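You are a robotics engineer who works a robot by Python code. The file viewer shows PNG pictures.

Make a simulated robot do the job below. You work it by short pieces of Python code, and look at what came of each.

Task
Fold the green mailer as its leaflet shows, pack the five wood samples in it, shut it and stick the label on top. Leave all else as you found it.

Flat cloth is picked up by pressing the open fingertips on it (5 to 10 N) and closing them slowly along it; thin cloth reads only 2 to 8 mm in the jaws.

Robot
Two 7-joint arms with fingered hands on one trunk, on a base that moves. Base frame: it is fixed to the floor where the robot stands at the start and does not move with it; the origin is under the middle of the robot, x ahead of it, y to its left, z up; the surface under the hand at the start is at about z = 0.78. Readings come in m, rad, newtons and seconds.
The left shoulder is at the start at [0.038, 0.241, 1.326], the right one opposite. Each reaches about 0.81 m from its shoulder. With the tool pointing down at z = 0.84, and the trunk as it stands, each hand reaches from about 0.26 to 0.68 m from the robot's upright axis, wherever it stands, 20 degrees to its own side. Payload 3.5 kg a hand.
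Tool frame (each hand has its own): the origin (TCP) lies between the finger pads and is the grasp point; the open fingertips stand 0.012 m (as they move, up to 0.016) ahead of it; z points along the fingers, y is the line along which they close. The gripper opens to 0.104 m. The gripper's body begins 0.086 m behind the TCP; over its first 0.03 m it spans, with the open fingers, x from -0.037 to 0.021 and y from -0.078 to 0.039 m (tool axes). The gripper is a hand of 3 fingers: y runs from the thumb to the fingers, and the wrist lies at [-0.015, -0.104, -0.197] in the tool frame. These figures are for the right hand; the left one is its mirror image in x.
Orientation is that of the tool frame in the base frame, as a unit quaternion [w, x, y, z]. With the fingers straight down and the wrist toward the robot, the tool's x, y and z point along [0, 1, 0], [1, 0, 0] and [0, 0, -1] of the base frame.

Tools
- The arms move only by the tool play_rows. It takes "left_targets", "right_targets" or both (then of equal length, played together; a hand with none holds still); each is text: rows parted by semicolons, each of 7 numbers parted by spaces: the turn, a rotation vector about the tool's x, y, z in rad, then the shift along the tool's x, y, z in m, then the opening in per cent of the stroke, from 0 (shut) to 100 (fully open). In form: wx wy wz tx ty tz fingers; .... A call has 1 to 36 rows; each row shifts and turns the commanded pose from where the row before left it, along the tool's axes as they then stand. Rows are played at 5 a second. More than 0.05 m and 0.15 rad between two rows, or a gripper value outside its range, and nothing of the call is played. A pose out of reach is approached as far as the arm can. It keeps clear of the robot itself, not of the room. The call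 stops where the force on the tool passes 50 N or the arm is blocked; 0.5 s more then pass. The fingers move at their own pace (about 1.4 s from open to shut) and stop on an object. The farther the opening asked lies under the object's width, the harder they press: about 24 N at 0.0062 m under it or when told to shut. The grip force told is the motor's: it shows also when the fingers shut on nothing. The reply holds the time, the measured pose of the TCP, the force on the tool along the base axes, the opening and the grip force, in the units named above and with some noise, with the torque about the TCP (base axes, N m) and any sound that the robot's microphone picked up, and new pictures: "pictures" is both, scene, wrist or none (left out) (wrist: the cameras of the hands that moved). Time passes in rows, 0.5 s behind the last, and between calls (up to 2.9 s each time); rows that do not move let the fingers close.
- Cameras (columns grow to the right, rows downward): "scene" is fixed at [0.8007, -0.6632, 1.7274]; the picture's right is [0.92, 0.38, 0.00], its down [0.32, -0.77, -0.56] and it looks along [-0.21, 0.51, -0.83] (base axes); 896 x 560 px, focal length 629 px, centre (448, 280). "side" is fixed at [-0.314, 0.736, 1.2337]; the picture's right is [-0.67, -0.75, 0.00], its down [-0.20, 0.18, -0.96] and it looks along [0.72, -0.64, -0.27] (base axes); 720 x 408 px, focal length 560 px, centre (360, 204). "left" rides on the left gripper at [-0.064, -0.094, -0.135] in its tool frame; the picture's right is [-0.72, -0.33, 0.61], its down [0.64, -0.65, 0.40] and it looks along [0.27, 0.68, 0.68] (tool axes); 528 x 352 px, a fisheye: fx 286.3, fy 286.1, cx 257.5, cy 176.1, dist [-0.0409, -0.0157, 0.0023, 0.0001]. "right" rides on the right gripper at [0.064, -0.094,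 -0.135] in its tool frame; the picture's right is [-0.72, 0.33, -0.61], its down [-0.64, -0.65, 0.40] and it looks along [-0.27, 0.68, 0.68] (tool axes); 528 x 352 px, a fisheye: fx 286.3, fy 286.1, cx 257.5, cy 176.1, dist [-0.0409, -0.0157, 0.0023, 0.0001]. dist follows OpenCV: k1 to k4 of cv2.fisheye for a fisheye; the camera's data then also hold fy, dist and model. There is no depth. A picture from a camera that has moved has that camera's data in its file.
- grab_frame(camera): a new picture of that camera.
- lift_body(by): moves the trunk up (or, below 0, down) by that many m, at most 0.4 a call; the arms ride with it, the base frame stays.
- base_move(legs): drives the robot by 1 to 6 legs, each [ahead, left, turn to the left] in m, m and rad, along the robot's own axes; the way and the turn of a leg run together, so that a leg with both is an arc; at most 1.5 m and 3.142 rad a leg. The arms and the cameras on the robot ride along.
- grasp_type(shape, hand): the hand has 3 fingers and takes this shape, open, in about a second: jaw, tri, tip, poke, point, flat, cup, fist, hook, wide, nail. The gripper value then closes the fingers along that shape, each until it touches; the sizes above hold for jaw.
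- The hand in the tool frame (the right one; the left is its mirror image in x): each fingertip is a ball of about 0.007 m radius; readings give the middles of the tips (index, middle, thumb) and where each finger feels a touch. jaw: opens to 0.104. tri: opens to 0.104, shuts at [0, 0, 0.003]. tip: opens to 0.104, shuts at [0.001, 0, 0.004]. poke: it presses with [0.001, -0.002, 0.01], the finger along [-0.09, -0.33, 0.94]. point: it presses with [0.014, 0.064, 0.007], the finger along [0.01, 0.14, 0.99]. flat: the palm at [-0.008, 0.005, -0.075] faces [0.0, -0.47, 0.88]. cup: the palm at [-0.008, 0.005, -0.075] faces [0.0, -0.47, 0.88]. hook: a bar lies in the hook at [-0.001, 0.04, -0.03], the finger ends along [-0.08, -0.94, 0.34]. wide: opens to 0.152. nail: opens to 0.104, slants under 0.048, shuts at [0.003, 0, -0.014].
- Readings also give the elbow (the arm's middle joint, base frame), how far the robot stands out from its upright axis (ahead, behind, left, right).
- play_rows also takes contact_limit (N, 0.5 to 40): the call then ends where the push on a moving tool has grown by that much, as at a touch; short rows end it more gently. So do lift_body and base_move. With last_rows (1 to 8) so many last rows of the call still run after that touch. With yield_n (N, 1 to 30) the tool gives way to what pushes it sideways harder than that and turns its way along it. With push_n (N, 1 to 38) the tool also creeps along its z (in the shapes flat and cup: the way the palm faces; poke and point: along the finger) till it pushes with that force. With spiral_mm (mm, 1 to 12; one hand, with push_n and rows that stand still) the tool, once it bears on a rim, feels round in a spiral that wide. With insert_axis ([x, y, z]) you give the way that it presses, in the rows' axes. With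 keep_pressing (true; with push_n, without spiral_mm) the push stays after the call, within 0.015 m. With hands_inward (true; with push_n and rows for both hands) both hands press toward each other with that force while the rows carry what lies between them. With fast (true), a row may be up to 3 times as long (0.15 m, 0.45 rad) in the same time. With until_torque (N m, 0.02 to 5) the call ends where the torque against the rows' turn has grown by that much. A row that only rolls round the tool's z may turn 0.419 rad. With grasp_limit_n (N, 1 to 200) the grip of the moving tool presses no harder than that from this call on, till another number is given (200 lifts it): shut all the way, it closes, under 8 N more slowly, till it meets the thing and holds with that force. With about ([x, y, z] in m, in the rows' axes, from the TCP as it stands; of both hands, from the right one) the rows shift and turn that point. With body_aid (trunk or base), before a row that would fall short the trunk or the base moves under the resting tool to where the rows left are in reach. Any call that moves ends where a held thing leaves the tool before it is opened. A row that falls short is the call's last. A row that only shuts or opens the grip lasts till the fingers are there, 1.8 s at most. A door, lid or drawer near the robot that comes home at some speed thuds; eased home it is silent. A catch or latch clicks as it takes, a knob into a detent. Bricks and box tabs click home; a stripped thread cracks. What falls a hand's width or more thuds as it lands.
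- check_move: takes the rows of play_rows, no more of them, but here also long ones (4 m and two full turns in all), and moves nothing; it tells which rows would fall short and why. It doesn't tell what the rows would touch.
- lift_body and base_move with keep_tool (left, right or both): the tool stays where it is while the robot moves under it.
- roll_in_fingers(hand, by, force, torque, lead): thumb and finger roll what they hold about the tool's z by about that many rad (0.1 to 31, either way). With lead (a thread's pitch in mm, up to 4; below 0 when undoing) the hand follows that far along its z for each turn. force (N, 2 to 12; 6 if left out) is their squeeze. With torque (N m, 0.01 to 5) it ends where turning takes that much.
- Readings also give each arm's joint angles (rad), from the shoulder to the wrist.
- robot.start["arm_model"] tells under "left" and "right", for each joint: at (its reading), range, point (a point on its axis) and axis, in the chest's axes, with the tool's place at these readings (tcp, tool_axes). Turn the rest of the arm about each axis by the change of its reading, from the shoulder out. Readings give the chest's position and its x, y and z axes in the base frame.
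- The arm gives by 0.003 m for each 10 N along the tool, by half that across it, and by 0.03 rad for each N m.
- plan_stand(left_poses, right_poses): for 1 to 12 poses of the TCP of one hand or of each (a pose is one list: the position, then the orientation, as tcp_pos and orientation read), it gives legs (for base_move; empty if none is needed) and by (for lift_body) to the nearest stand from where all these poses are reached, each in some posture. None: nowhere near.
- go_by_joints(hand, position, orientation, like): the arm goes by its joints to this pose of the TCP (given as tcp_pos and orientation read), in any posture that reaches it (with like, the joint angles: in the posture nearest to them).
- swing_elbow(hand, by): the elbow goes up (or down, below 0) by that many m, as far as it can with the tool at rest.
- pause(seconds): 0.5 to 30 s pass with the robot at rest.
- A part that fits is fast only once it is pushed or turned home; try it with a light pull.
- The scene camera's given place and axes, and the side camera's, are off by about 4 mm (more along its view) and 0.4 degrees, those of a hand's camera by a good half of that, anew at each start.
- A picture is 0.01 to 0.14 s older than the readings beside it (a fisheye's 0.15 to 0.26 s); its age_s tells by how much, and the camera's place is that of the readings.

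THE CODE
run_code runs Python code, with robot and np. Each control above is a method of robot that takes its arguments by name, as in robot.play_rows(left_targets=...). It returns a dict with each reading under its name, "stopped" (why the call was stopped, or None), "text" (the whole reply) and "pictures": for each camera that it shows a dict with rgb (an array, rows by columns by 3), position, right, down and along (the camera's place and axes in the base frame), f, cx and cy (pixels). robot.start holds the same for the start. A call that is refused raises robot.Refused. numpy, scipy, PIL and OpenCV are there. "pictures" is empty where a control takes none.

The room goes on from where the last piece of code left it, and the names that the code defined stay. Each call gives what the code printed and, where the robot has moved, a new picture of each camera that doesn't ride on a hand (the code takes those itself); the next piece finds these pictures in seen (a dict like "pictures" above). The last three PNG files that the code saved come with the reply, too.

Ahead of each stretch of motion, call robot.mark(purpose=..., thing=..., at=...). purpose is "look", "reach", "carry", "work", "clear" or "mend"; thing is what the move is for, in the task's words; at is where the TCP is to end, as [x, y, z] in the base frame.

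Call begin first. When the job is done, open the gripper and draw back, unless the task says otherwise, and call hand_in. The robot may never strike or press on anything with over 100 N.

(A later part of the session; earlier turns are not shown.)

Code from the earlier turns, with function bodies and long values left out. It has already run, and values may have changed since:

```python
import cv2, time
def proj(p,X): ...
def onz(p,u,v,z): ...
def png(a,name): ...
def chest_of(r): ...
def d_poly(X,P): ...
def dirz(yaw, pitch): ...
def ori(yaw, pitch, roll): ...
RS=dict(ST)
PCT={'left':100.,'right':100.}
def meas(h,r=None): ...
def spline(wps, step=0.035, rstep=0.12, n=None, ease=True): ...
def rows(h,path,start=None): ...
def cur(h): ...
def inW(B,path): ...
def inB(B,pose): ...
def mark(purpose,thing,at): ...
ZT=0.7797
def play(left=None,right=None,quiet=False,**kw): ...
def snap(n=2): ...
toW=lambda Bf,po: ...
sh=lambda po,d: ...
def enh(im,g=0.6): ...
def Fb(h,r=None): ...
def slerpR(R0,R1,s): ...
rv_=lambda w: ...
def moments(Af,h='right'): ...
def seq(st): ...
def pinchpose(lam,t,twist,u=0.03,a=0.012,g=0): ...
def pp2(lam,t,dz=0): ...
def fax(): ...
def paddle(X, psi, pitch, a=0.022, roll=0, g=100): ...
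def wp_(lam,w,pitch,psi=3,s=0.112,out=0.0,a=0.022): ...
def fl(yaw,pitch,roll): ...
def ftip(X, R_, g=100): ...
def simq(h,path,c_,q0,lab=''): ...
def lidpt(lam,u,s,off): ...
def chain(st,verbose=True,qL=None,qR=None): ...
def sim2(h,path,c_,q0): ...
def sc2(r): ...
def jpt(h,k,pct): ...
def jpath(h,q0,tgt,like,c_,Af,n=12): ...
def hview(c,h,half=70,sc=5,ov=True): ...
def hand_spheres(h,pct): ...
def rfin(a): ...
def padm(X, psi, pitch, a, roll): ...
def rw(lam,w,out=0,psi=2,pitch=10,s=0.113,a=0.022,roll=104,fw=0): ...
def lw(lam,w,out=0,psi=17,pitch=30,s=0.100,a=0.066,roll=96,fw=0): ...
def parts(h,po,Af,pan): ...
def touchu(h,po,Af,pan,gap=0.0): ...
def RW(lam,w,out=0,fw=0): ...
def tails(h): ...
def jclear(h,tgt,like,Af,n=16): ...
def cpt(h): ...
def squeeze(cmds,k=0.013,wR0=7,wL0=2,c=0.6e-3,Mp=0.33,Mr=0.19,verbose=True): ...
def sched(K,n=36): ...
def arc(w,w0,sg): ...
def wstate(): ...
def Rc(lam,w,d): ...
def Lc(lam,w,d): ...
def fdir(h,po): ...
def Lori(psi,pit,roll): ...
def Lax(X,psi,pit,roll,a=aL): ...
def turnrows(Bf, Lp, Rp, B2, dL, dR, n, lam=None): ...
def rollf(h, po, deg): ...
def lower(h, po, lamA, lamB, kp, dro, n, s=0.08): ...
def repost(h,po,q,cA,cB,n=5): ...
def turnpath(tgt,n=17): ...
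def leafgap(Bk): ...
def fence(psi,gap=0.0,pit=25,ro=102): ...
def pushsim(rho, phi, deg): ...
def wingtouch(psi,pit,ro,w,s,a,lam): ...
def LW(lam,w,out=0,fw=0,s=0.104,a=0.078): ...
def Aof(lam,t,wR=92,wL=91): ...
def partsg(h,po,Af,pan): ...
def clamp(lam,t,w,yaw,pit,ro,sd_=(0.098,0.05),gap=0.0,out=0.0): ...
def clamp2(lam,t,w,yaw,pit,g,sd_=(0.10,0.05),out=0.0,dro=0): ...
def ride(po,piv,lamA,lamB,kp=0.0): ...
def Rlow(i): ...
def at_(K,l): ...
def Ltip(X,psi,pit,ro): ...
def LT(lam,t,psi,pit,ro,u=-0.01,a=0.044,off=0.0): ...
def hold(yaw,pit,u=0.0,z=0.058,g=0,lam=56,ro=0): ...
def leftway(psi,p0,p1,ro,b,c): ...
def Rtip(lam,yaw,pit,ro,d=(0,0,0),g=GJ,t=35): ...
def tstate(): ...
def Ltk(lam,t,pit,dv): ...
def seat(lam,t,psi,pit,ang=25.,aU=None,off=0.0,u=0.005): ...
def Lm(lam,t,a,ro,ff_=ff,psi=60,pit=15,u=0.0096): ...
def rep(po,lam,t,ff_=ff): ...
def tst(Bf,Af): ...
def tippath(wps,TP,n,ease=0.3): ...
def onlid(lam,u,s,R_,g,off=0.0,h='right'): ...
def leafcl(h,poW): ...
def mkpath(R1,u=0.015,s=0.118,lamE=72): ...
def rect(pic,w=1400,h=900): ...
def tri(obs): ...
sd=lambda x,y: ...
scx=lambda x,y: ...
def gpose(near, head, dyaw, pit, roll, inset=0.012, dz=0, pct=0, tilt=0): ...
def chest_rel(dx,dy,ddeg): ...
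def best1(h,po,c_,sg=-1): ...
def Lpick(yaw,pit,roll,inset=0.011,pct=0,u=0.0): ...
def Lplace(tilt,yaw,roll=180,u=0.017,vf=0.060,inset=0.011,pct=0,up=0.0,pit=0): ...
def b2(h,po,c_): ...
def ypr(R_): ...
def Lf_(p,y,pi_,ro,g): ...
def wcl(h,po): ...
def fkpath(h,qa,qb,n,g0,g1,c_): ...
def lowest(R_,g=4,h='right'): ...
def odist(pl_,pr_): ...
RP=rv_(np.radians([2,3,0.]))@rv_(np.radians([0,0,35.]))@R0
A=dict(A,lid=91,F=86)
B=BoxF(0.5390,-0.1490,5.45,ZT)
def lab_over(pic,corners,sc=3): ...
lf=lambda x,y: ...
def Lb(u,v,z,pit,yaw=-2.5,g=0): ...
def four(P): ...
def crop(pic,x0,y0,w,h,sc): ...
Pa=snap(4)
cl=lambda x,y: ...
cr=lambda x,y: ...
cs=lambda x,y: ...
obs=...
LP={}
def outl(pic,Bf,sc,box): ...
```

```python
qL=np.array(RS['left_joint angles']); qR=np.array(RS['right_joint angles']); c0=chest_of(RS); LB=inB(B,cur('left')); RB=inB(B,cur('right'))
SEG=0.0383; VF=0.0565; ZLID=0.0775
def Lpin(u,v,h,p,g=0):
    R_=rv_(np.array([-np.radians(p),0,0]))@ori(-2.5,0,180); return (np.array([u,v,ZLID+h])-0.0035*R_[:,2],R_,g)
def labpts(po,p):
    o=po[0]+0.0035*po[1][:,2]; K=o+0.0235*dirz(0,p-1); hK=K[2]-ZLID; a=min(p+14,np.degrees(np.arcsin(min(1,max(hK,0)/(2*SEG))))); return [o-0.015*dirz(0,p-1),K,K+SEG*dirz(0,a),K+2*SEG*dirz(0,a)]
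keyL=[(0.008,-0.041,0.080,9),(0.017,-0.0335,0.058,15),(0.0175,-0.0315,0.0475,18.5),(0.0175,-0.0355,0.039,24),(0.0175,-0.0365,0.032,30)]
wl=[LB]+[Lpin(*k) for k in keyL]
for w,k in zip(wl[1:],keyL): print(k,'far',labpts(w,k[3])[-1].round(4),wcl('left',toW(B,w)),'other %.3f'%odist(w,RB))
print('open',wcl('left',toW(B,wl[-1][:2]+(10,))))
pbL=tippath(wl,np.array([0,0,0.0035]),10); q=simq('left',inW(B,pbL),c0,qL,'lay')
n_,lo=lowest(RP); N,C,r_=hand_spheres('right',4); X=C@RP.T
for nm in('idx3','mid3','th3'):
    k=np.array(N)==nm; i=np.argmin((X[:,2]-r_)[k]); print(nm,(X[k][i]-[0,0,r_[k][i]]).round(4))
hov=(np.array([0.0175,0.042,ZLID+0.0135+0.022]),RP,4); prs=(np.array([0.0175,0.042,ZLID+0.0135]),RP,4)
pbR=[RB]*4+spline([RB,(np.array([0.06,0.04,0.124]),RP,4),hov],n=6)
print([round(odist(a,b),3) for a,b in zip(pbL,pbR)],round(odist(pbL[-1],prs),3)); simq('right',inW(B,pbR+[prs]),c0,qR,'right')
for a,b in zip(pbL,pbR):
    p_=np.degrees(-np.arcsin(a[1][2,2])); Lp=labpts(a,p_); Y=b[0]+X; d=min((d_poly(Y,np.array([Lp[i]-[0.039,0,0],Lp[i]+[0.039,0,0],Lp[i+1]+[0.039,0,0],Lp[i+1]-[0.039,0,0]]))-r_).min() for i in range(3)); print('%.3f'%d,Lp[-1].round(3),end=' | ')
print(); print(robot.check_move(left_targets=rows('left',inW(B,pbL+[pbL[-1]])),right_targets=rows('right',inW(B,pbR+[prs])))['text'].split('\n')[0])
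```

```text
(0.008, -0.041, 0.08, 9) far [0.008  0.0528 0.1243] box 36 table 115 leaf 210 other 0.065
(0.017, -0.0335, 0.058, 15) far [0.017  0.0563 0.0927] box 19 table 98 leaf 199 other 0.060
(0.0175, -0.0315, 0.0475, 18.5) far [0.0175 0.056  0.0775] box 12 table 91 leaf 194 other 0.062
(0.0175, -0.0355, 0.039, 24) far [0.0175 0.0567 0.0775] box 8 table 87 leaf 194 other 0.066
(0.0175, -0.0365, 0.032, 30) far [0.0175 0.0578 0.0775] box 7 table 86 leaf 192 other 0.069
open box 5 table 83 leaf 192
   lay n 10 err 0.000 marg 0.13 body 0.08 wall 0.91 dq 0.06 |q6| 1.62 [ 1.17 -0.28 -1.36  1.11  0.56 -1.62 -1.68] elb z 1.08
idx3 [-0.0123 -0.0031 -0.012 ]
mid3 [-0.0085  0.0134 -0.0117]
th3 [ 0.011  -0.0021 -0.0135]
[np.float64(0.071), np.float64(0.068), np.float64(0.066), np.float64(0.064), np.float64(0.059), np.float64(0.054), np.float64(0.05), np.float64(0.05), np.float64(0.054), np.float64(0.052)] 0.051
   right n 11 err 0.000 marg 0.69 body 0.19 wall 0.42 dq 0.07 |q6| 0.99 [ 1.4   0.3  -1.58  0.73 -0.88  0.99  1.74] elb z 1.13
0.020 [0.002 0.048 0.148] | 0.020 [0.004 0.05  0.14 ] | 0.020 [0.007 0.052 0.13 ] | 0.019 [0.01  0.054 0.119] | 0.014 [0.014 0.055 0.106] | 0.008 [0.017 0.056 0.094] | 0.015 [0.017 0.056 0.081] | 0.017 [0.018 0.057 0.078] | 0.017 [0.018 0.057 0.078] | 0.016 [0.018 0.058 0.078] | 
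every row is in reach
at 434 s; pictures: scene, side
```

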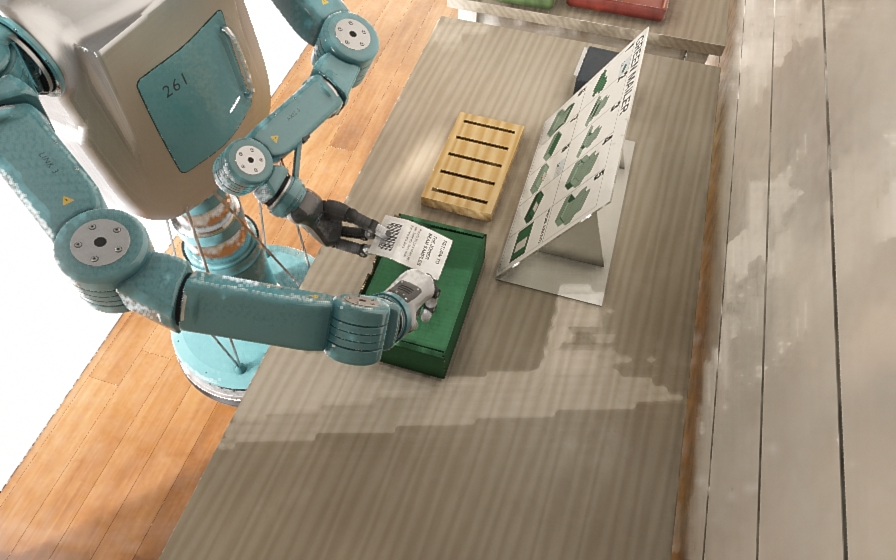

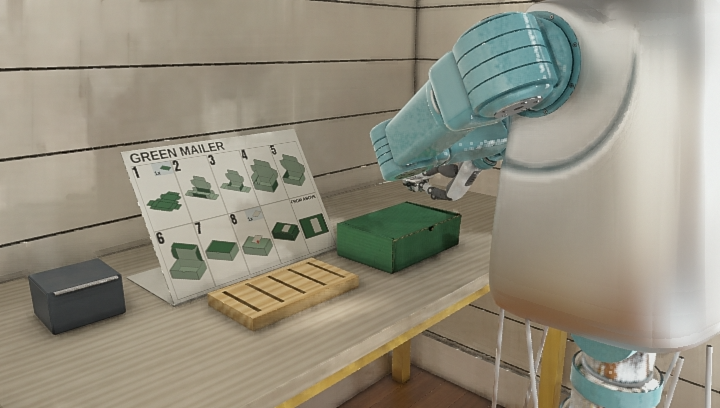

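```python
hov=(np.array([0.0175,0.039,ZLID+0.0135+0.020]),RP,4)
pbL2=pbL+[pbL[-1]]; pbR=[RB]*5+spline([RB,(np.array([0.06,0.037,0.124]),RP,4),hov],n=6)
mark('carry','label',toW(B,pbL[-1])[0])
r=play(left=inW(B,pbL2),right=inW(B,pbR)); PCT['left']=0; LB=pbL[-1]; RB=hov
P=snap(); four(P)
```

```text
t 436.5 stopped: None
  left p [ 0.5025 -0.1706  0.8902] dcmd mm [ 1.2 -0.3 -0.7] drot [-0.     0.     0.002] F [-0.4, -0.1, 0.1] T [0.0, -0.03, 0.0] w 0.0001 11.9
     q [1.26, -0.264, -1.484, 1.108, 0.707, -1.567, -1.6] elbow [0.3172, 0.0618, 1.0931] wall 0.90
  right p [ 0.5799 -0.1639  0.8894] dcmd mm [ 0.4 -1.2 -1.3] drot [-0.004  0.004 -0.003] F [-0.4, -0.5, 0.3] T [0.03, 0.03, 0.02] w 0.0036 0.0
     q [1.438, 0.344, -1.592, 0.827, -0.895, 0.983, 1.81] elbow [0.3182, -0.3862, 1.1351] wall 0.46
  * left_touch : [[-0.0058, -0.0011, 0.003], [0.0099, -0.0013, 0.0005], [-0.0006, -0.0025, 0.0026]]
     rel [array([ 0.3, -4.1, -1.2]), array([ 0.3, -4.7, -1. ]), array([ 0.5,  4.5, -0.1])]
at 437 s; pictures: scene, side, a.png
```

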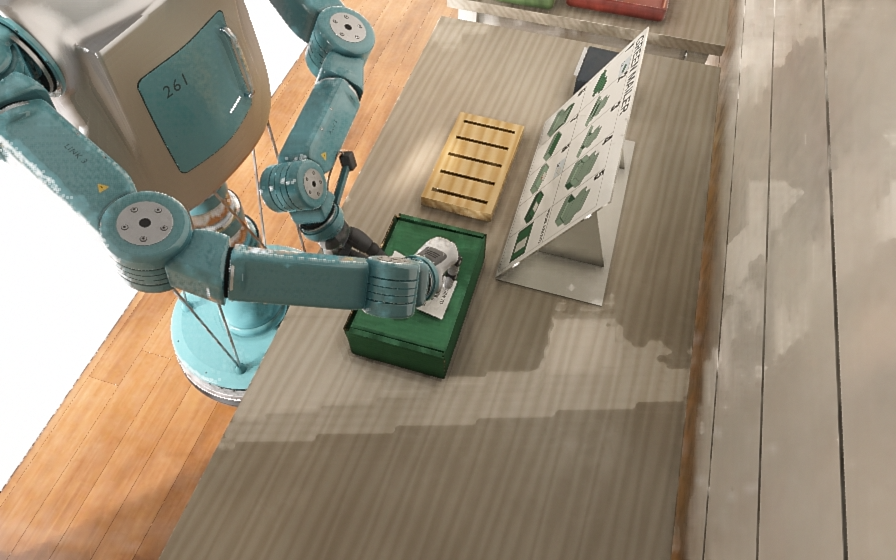

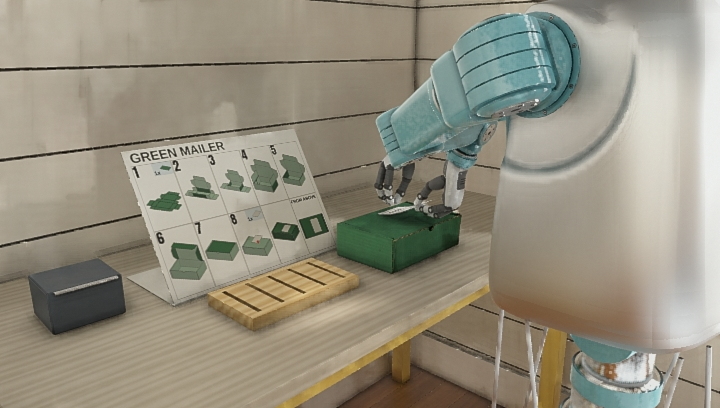

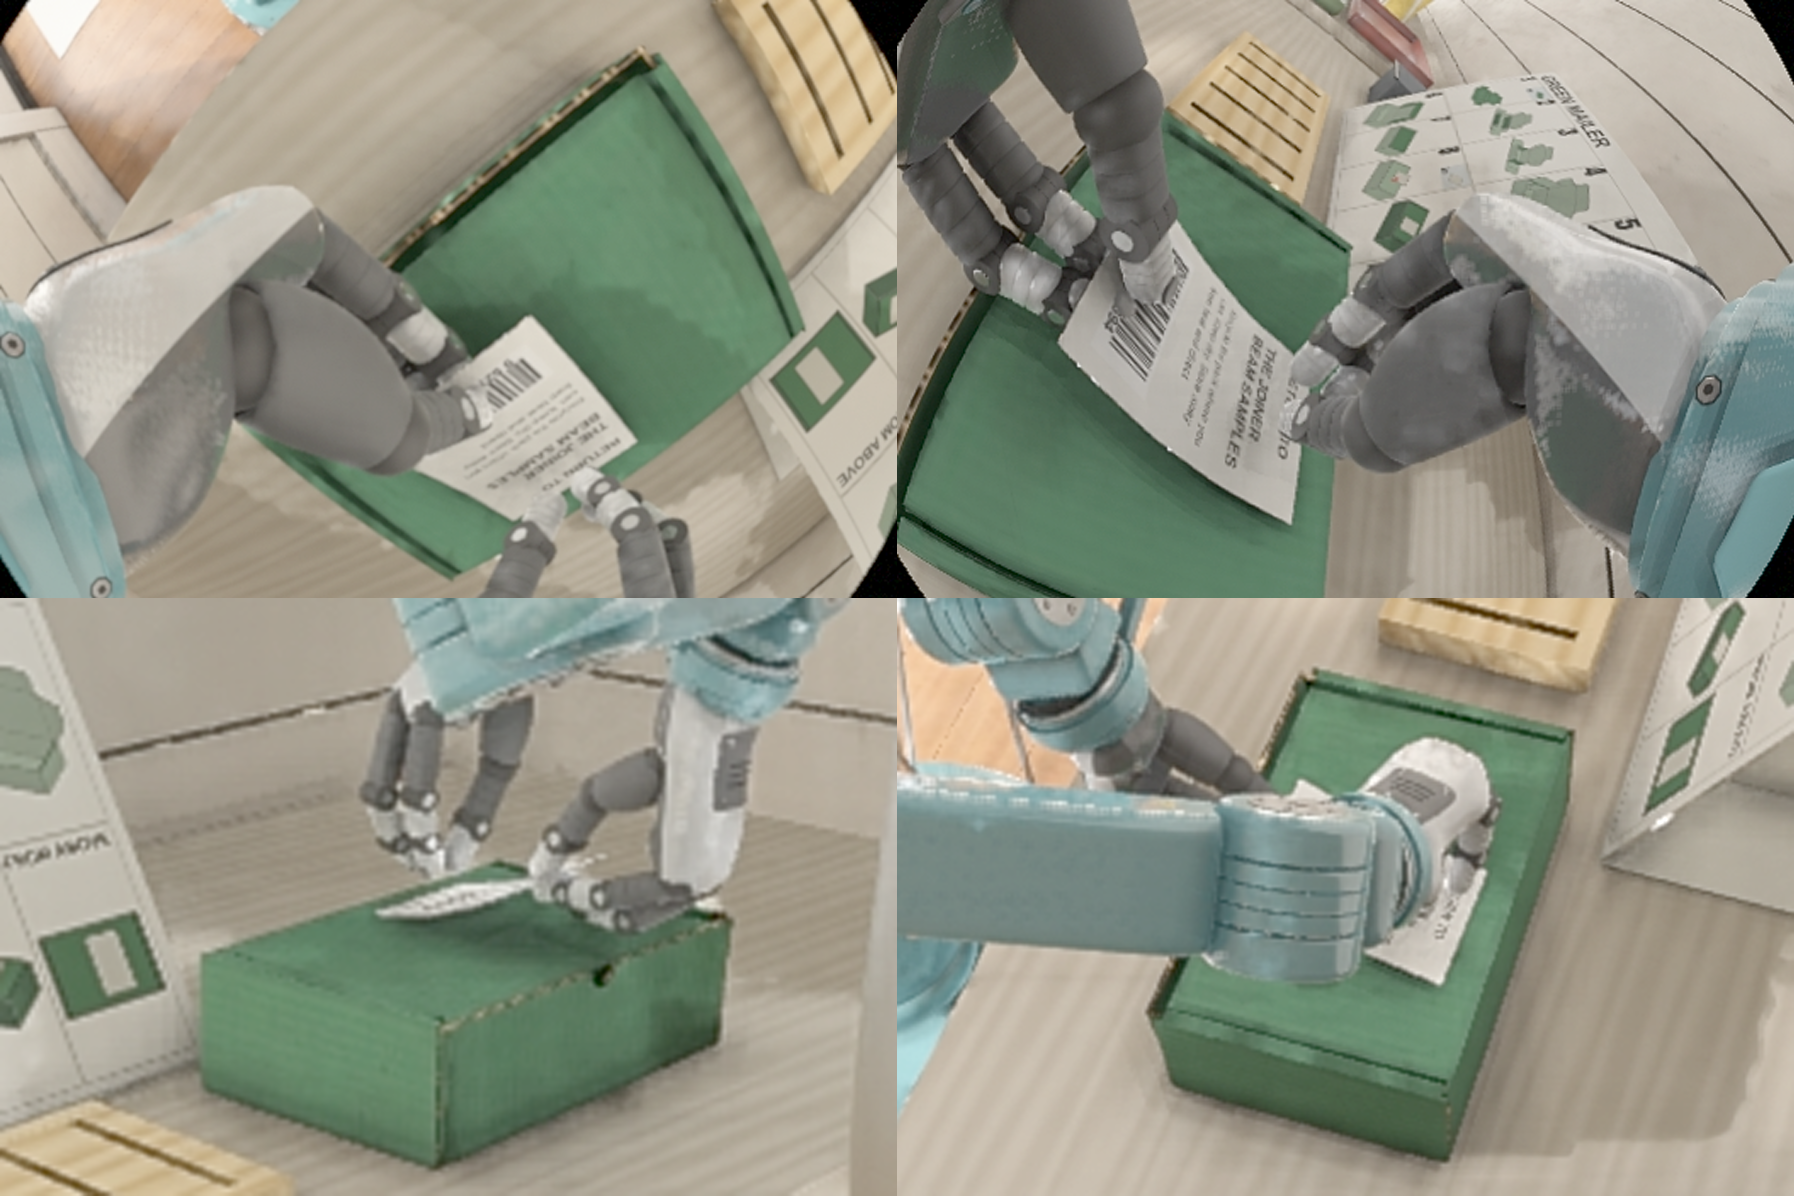

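```python
f17=lambda x,y:((x+0.5)/1.7-0.5,(y+0.5)/1.7-0.5)
FLc=B.B(onz(P['left'],*f17(636,439),ZT+0.078)); FRc=B.B(onz(P['right'],*f17(1291-897,523),ZT+0.078)); print('FL',FLc,'FR',FRc,B.B(onz(P['scene'],260+(1440-897)/2.99,190+(985-598)/2.99,ZT+0.078)))
ok=0.045<FLc[1]<0.068 and 0.045<FRc[1]<0.068 and abs(FLc[1]-FRc[1])<0.008
if ok:
    pb=[sh(RB,[0,0,-z]) for z in (0.005,0.010,0.014,0.018,0.021,0.024,0.027)]
    mark('work','label',toW(B,sh(RB,[0,0,-0.021]))[0])
    r=play(right=inW(B,pb),contact_limit=7); PCT['right']=4; RB=inB(B,cur('right'))
    print(Fb('left'),Fb('right'),cpt('right') if 'right_touch' in RS else None, RB[0])
    P=snap(); four(P)
```

```text
FL [-0.0169  0.0608  0.078 ] FR [0.0615 0.0588 0.078 ] [0.0611 0.0571 0.078 ]
t 438.4 stopped: stopped in row 7 (right hand): the force on the tool changed by as much as was asked; the commanded pose now lies on the row's line, as far along as the tool got
  left p [ 0.5023 -0.1704  0.8902] dcmd mm [ 1.  -0.1 -0.7] drot [ 0.001 -0.002  0.003] F [0.2, 0.0, 0.1] T [0.01, 0.01, 0.02] w 0.0001 11.5
     q [1.26, -0.264, -1.485, 1.108, 0.705, -1.567, -1.6] elbow [0.3162, 0.0624, 1.0945] wall 0.91
  right p [ 0.5801 -0.1626  0.8727] dcmd mm [0.4 1.2 0.3] drot [ 0.001  0.001 -0.004] F [-0.1, -0.5, 0.2] T [0.03, 0.04, 0.01] w 0.004 0.0
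     q [1.405, 0.319, -1.583, 0.773, -0.892, 0.981, 1.765] elbow [0.317, -0.3787, 1.1283] wall 0.47
  * left_touch : [[-0.0058, -0.0014, 0.0041], [0.0106, -0.001, 0.001], [-0.0005, -0.0016, 0.0035]]
     rel [array([ 0.3, -4.4, -0.1]), array([ 1. , -4.4, -0.5]), array([0.6, 5.4, 0.8])]
[0.  0.2 0.1] [ 0.5 -0.1  0.2] None [0.0186 0.0391 0.0927]
at 438 s; pictures: scene, side, a.png
```

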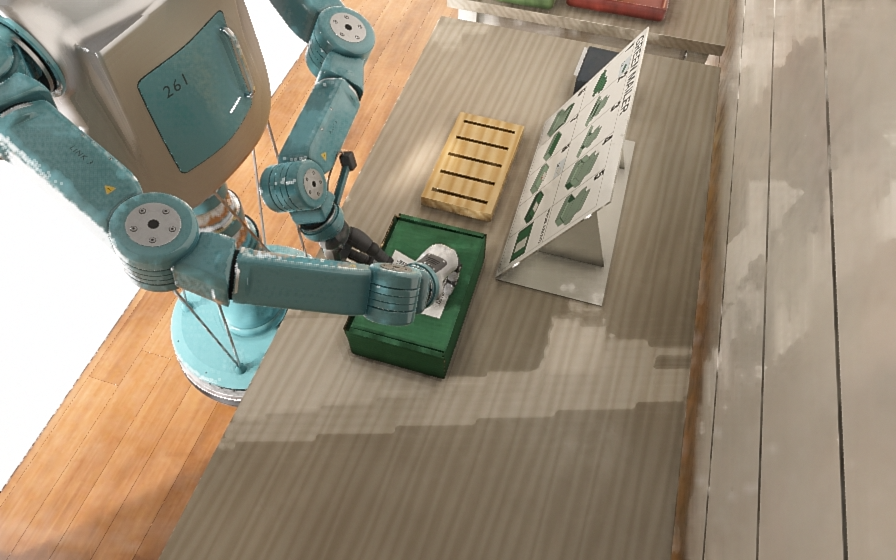

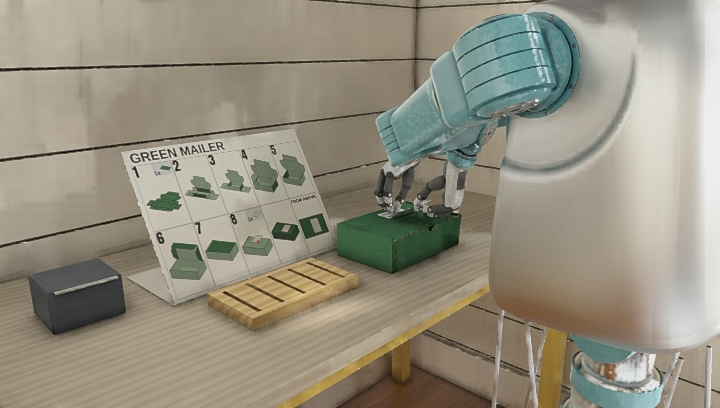

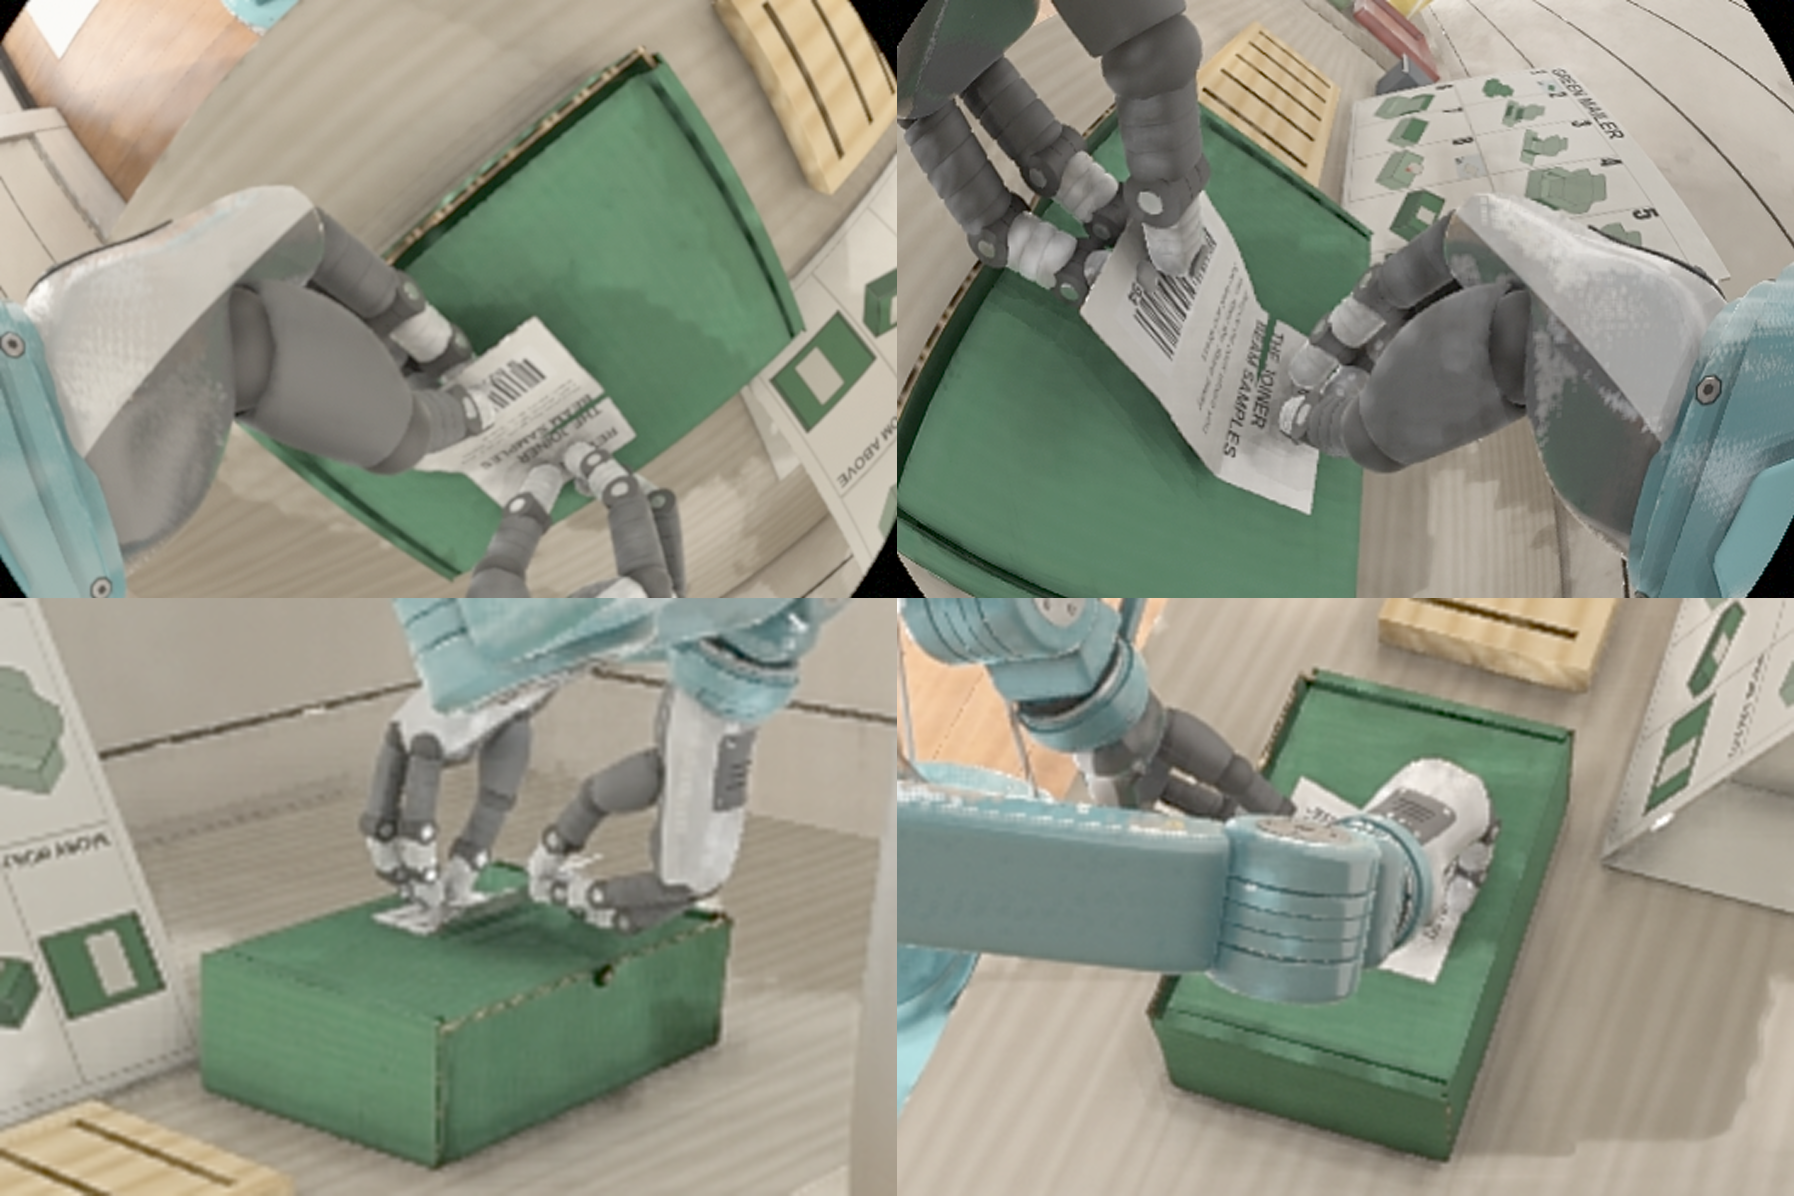

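```python
qL=np.array(RS['left_joint angles']); qR=np.array(RS['right_joint angles']); c0=chest_of(RS); LB=inB(B,cur('left')); RB=inB(B,cur('right'))
Af=dict(A,F=85.5,lid=91)
N,C,r_=hand_spheres('left',4)
for pit,yaw in [(30,10),(30,25),(20,25)]:
    Rw_=rv_(np.array([-np.radians(pit),0,0]))@ori(yaw,0,180); X=C@Rw_.T; i=np.argmax(X[:,1]+r_); fr=X[i]+[0,r_[i],0]
    zc=0.062; vw=-0.0805-zc*np.tan(np.radians(4.5))
    pre=(np.array([0.03,vw-0.006,zc])-fr,Rw_,4); push=(np.array([0.03,-0.079,zc])-fr,Rw_,4)
    wps=[LB[:2]+(10,),sh(LB,[0,-0.026,0.006])[:2]+(10,),(LB[0]+[0.002,-0.062,0.0],slerpR(LB[1],Rw_,0.5),7),sh(pre,[0,-0.006,0.012]),pre]
    pb=spline(wps,step=0.02); print(pit,yaw,N[i],fr.round(4),len(pb),[' '.join(wcl('left',toW(B,x)).split(' ')[:2]) for x in pb])
    q=simq('left',inW(B,pb+[push]),c0,qL); print(robot.check_move(left_targets=rows('left',inW(B,pb+[push])))['text'].split('\n')[0])
```

```text
30 10 th3 [0.0015 0.0168 0.007 ] 8 ['box 8', 'box 11', 'box 16', 'box 17', 'box 15', 'box 11', 'box 10', 'box 4']
    n 9 err 0.000 marg 0.14 body 0.09 wall 0.91 dq 0.11 |q6| 1.42 [ 1.13 -0.15 -1.6   1.36  0.6  -1.42 -1.55] elb z 1.06
every row is in reach
30 25 th3 [0.0035 0.0162 0.0073] 8 ['box 8', 'box 11', 'box 16', 'box 16', 'box 14', 'box 11', 'box 10', 'box 4']
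    n 9 err 0.000 marg 0.15 body 0.09 wall 0.91 dq 0.17 |q6| 1.22 [ 1.12  0.03 -1.6   1.55  0.6  -1.22 -1.7 ] elb z 1.05
every row is in reach
20 25 th3 [0.0035 0.0148 0.0093] 8 ['box 8', 'box 11', 'box 16', 'box 16', 'box 12', 'box 12', 'box 10', 'box 4']
    n 9 err 0.000 marg 0.15 body 0.08 wall 0.91 dq 0.18 |q6| 1.23 [ 1.13  0.01 -1.73  1.57  0.4  -1.23 -1.56] elb z 1.05
every row is in reach
at 438 s; pictures: scene, side
```

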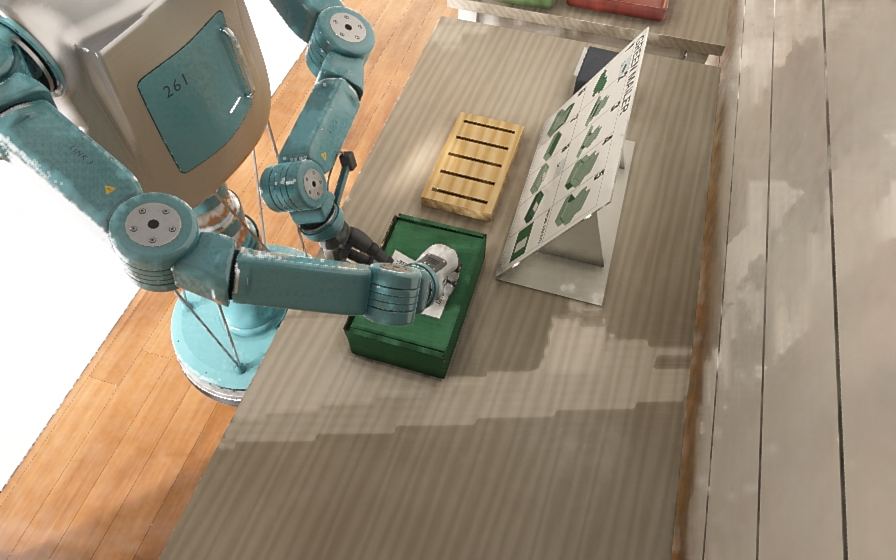

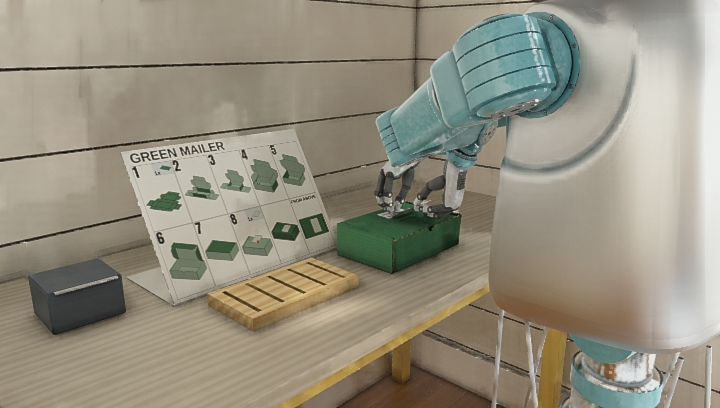

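```python
Rw_=rv_(np.array([-np.radians(30),0,0]))@ori(12,0,180)
o1=LB[:2]+(11,)
pbL=[LB[:2]+(0,),o1,sh(o1,[0,-0.004,0.0015]),sh(o1,[0,-0.012,0.003]),sh(o1,[0,-0.022,0.005]),sh(o1,[0,-0.032,0.006]),sh(o1,[0,-0.040,0.006])]
dn=sh(RB,[0,0,-0.003])[:2]+(4,); pbR=[sh(RB,[0,0,-0.0015])[:2]+(4,)]+[dn]*6
mark('clear','label',toW(B,pbL[-1])[0])
r=play(left=inW(B,pbL),right=inW(B,pbR)); LB=inB(B,cur('left')); RB=inB(B,cur('right'))
print(Fb('left'),Fb('right'),cpt('right') if 'right_touch' in RS else None, RB[0])
P=snap(); four(P)
```

```text
t 440.2 stopped: None
  left p [ 0.4637 -0.1736  0.8966] dcmd mm [ 2.2  0.5 -0.3] drot [ 0.002 -0.003  0.005] F [-0.3, 0.7, -0.2] T [-0.02, 0.0, 0.01] w 0.0088 0.1
     q [1.272, -0.248, -1.548, 1.264, 0.747, -1.637, -1.464] elbow [0.3202, 0.0689, 1.0978] wall 0.91
  right p [ 0.5804 -0.1636  0.8707] dcmd mm [0.7 0.2 1.3] drot [ 0.001 -0.001 -0.004] F [1.0, 0.6, 3.3] T [-0.01, 0.02, 0.0] w 0.0047 0.1
     q [1.4, 0.312, -1.581, 0.761, -0.89, 0.983, 1.756] elbow [0.317, -0.3717, 1.1287] wall 0.47
  * left_touch : [[-0.0089, 0.0042, 0.004], None, None]
     rel [array([-1.6, -6.3,  0.9]), None, None]
  * right_touch : [None, None, [0.0031, -0.0126, 0.0121]]
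     rel [None, None, array([ 3.1, -3.5,  9.4])]
[-0.7 -0.2 -0.2] [-0.5  1.1  3.3] [array([0.0283, 0.0346, 0.0772])] [0.0186 0.0391 0.0897]
at 441 s; pictures: scene, side, a.png
```

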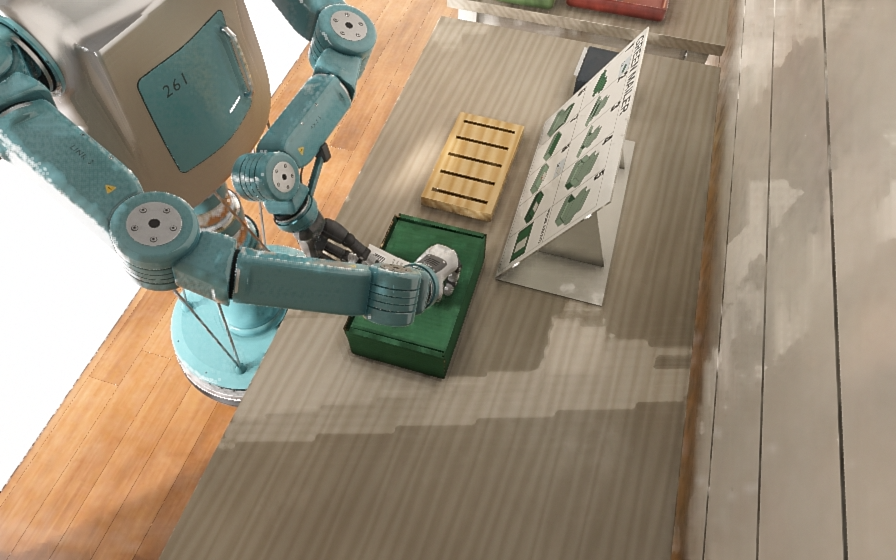

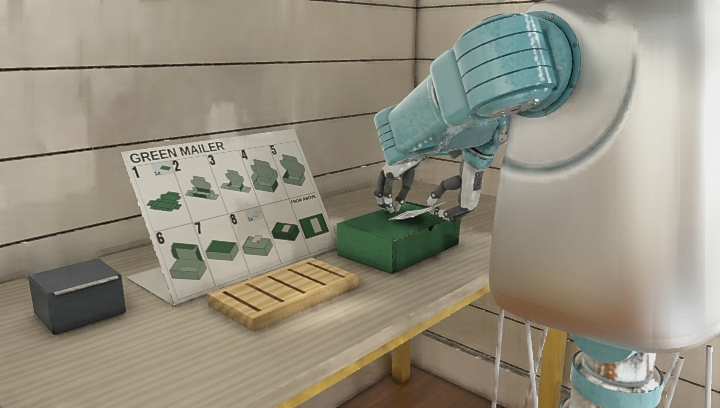

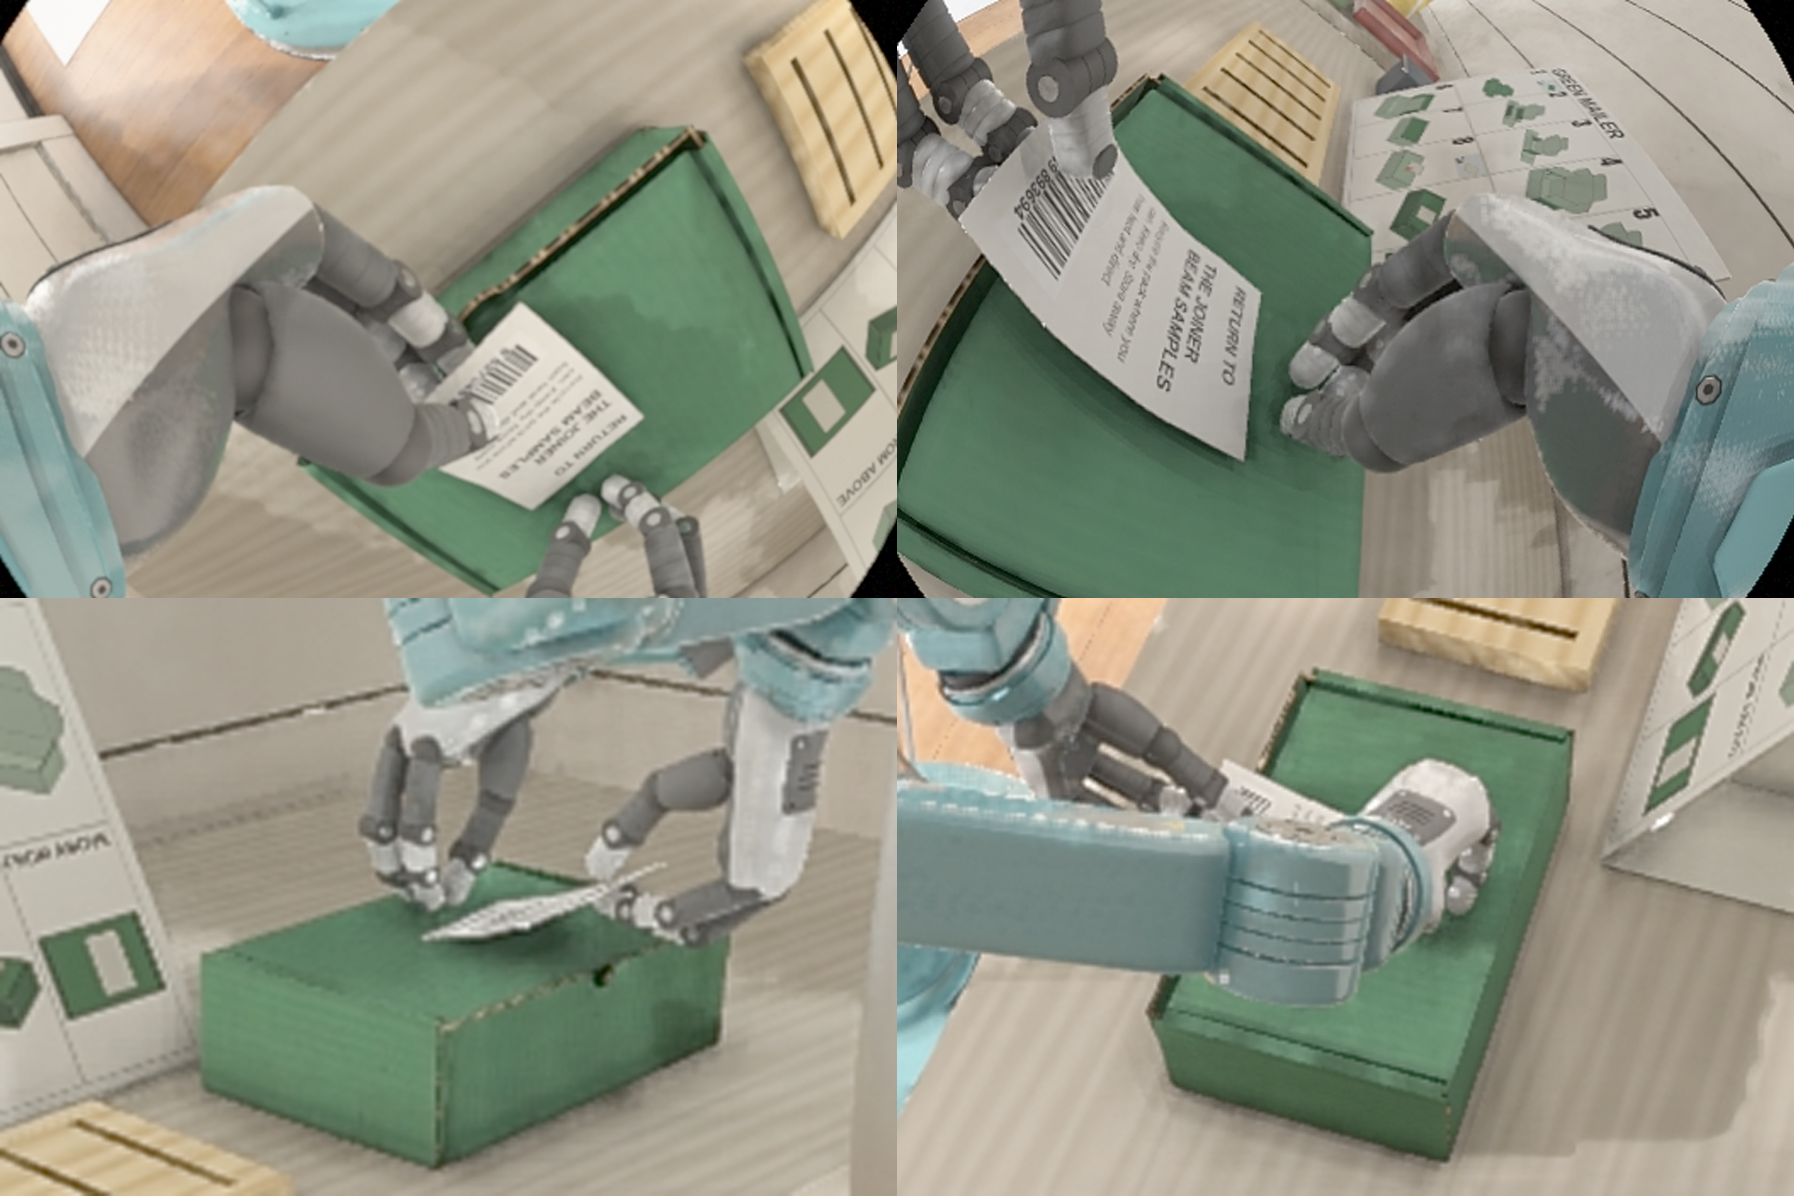

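```python
Pa=snap(4)
png(crop(Pa['left'],230,160,170,150,6),'a.png'); png(crop(Pa['right'],0,0,260,290,4),'b.png'); png(cv2.resize(enh(Pa['side']['rgb'])[175:235,365:475],None,fx=12,fy=12,interpolation=cv2.INTER_CUBIC),'c.png')
print(RS['text'])
```

```text
clock: 440.2
left_tcp_pos: [0.4637, -0.1736, 0.8966]
left_orientation: [-0.385, 0.649, -0.573, 0.322]
left_wrist_force: [-0.3, 0.7, -0.2]
left_torque: [-0.02, 0.0, 0.01]
left_grip_width: 0.0088
left_gripper_force: 0.1
left_shape: jaw
left_fingertips: [[-0.0073, 0.0105, 0.0031], [0.0101, 0.0081, 0.0017], [-0.0011, -0.012, 0.003]]
left_touch: [[-0.0089, 0.0042, 0.004], -, -]
left_joint angles: [1.272, -0.248, -1.548, 1.264, 0.747, -1.637, -1.464]
left_elbow: [0.3202, 0.0689, 1.0978]
right_tcp_pos: [0.5804, -0.1636, 0.8707]
right_orientation: [0.015, 0.067, 0.995, 0.071]
right_wrist_force: [1.0, 0.6, 3.3]
right_torque: [-0.01, 0.02, 0.0]
right_grip_width: 0.0047
right_gripper_force: 0.1
right_shape: jaw
right_fingertips: [[0.0061, 0.0085, 0.0048], [-0.0118, 0.0084, 0.0037], [0.0, -0.0091, 0.0027]]
right_touch: [-, -, [0.0031, -0.0126, 0.0121]]
right_joint angles: [1.4, 0.312, -1.581, 0.761, -0.89, 0.983, 1.756]
right_elbow: [0.317, -0.3717, 1.1287]
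left joints allow a turn about the tool's z of: [0.349, -2.618]
right joints allow a turn about the tool's z of: [0.524, -0.175]
trunk travel left (down, up): [-0.309, 0.445]
robot x, y, heading: [-0.0115, -0.0482, -0.05]
stands out: [0.643, 0.24, 0.305, 0.368]
chest position: [0.0308, -0.0542, 1.2155]
chest axes: [[0.9914, -0.0524, -0.1195], [0.0528, 0.9986, -0.0001], [0.1194, -0.0062, 0.9928]]
at 441 s; pictures: a.png, b.png, c.png
```

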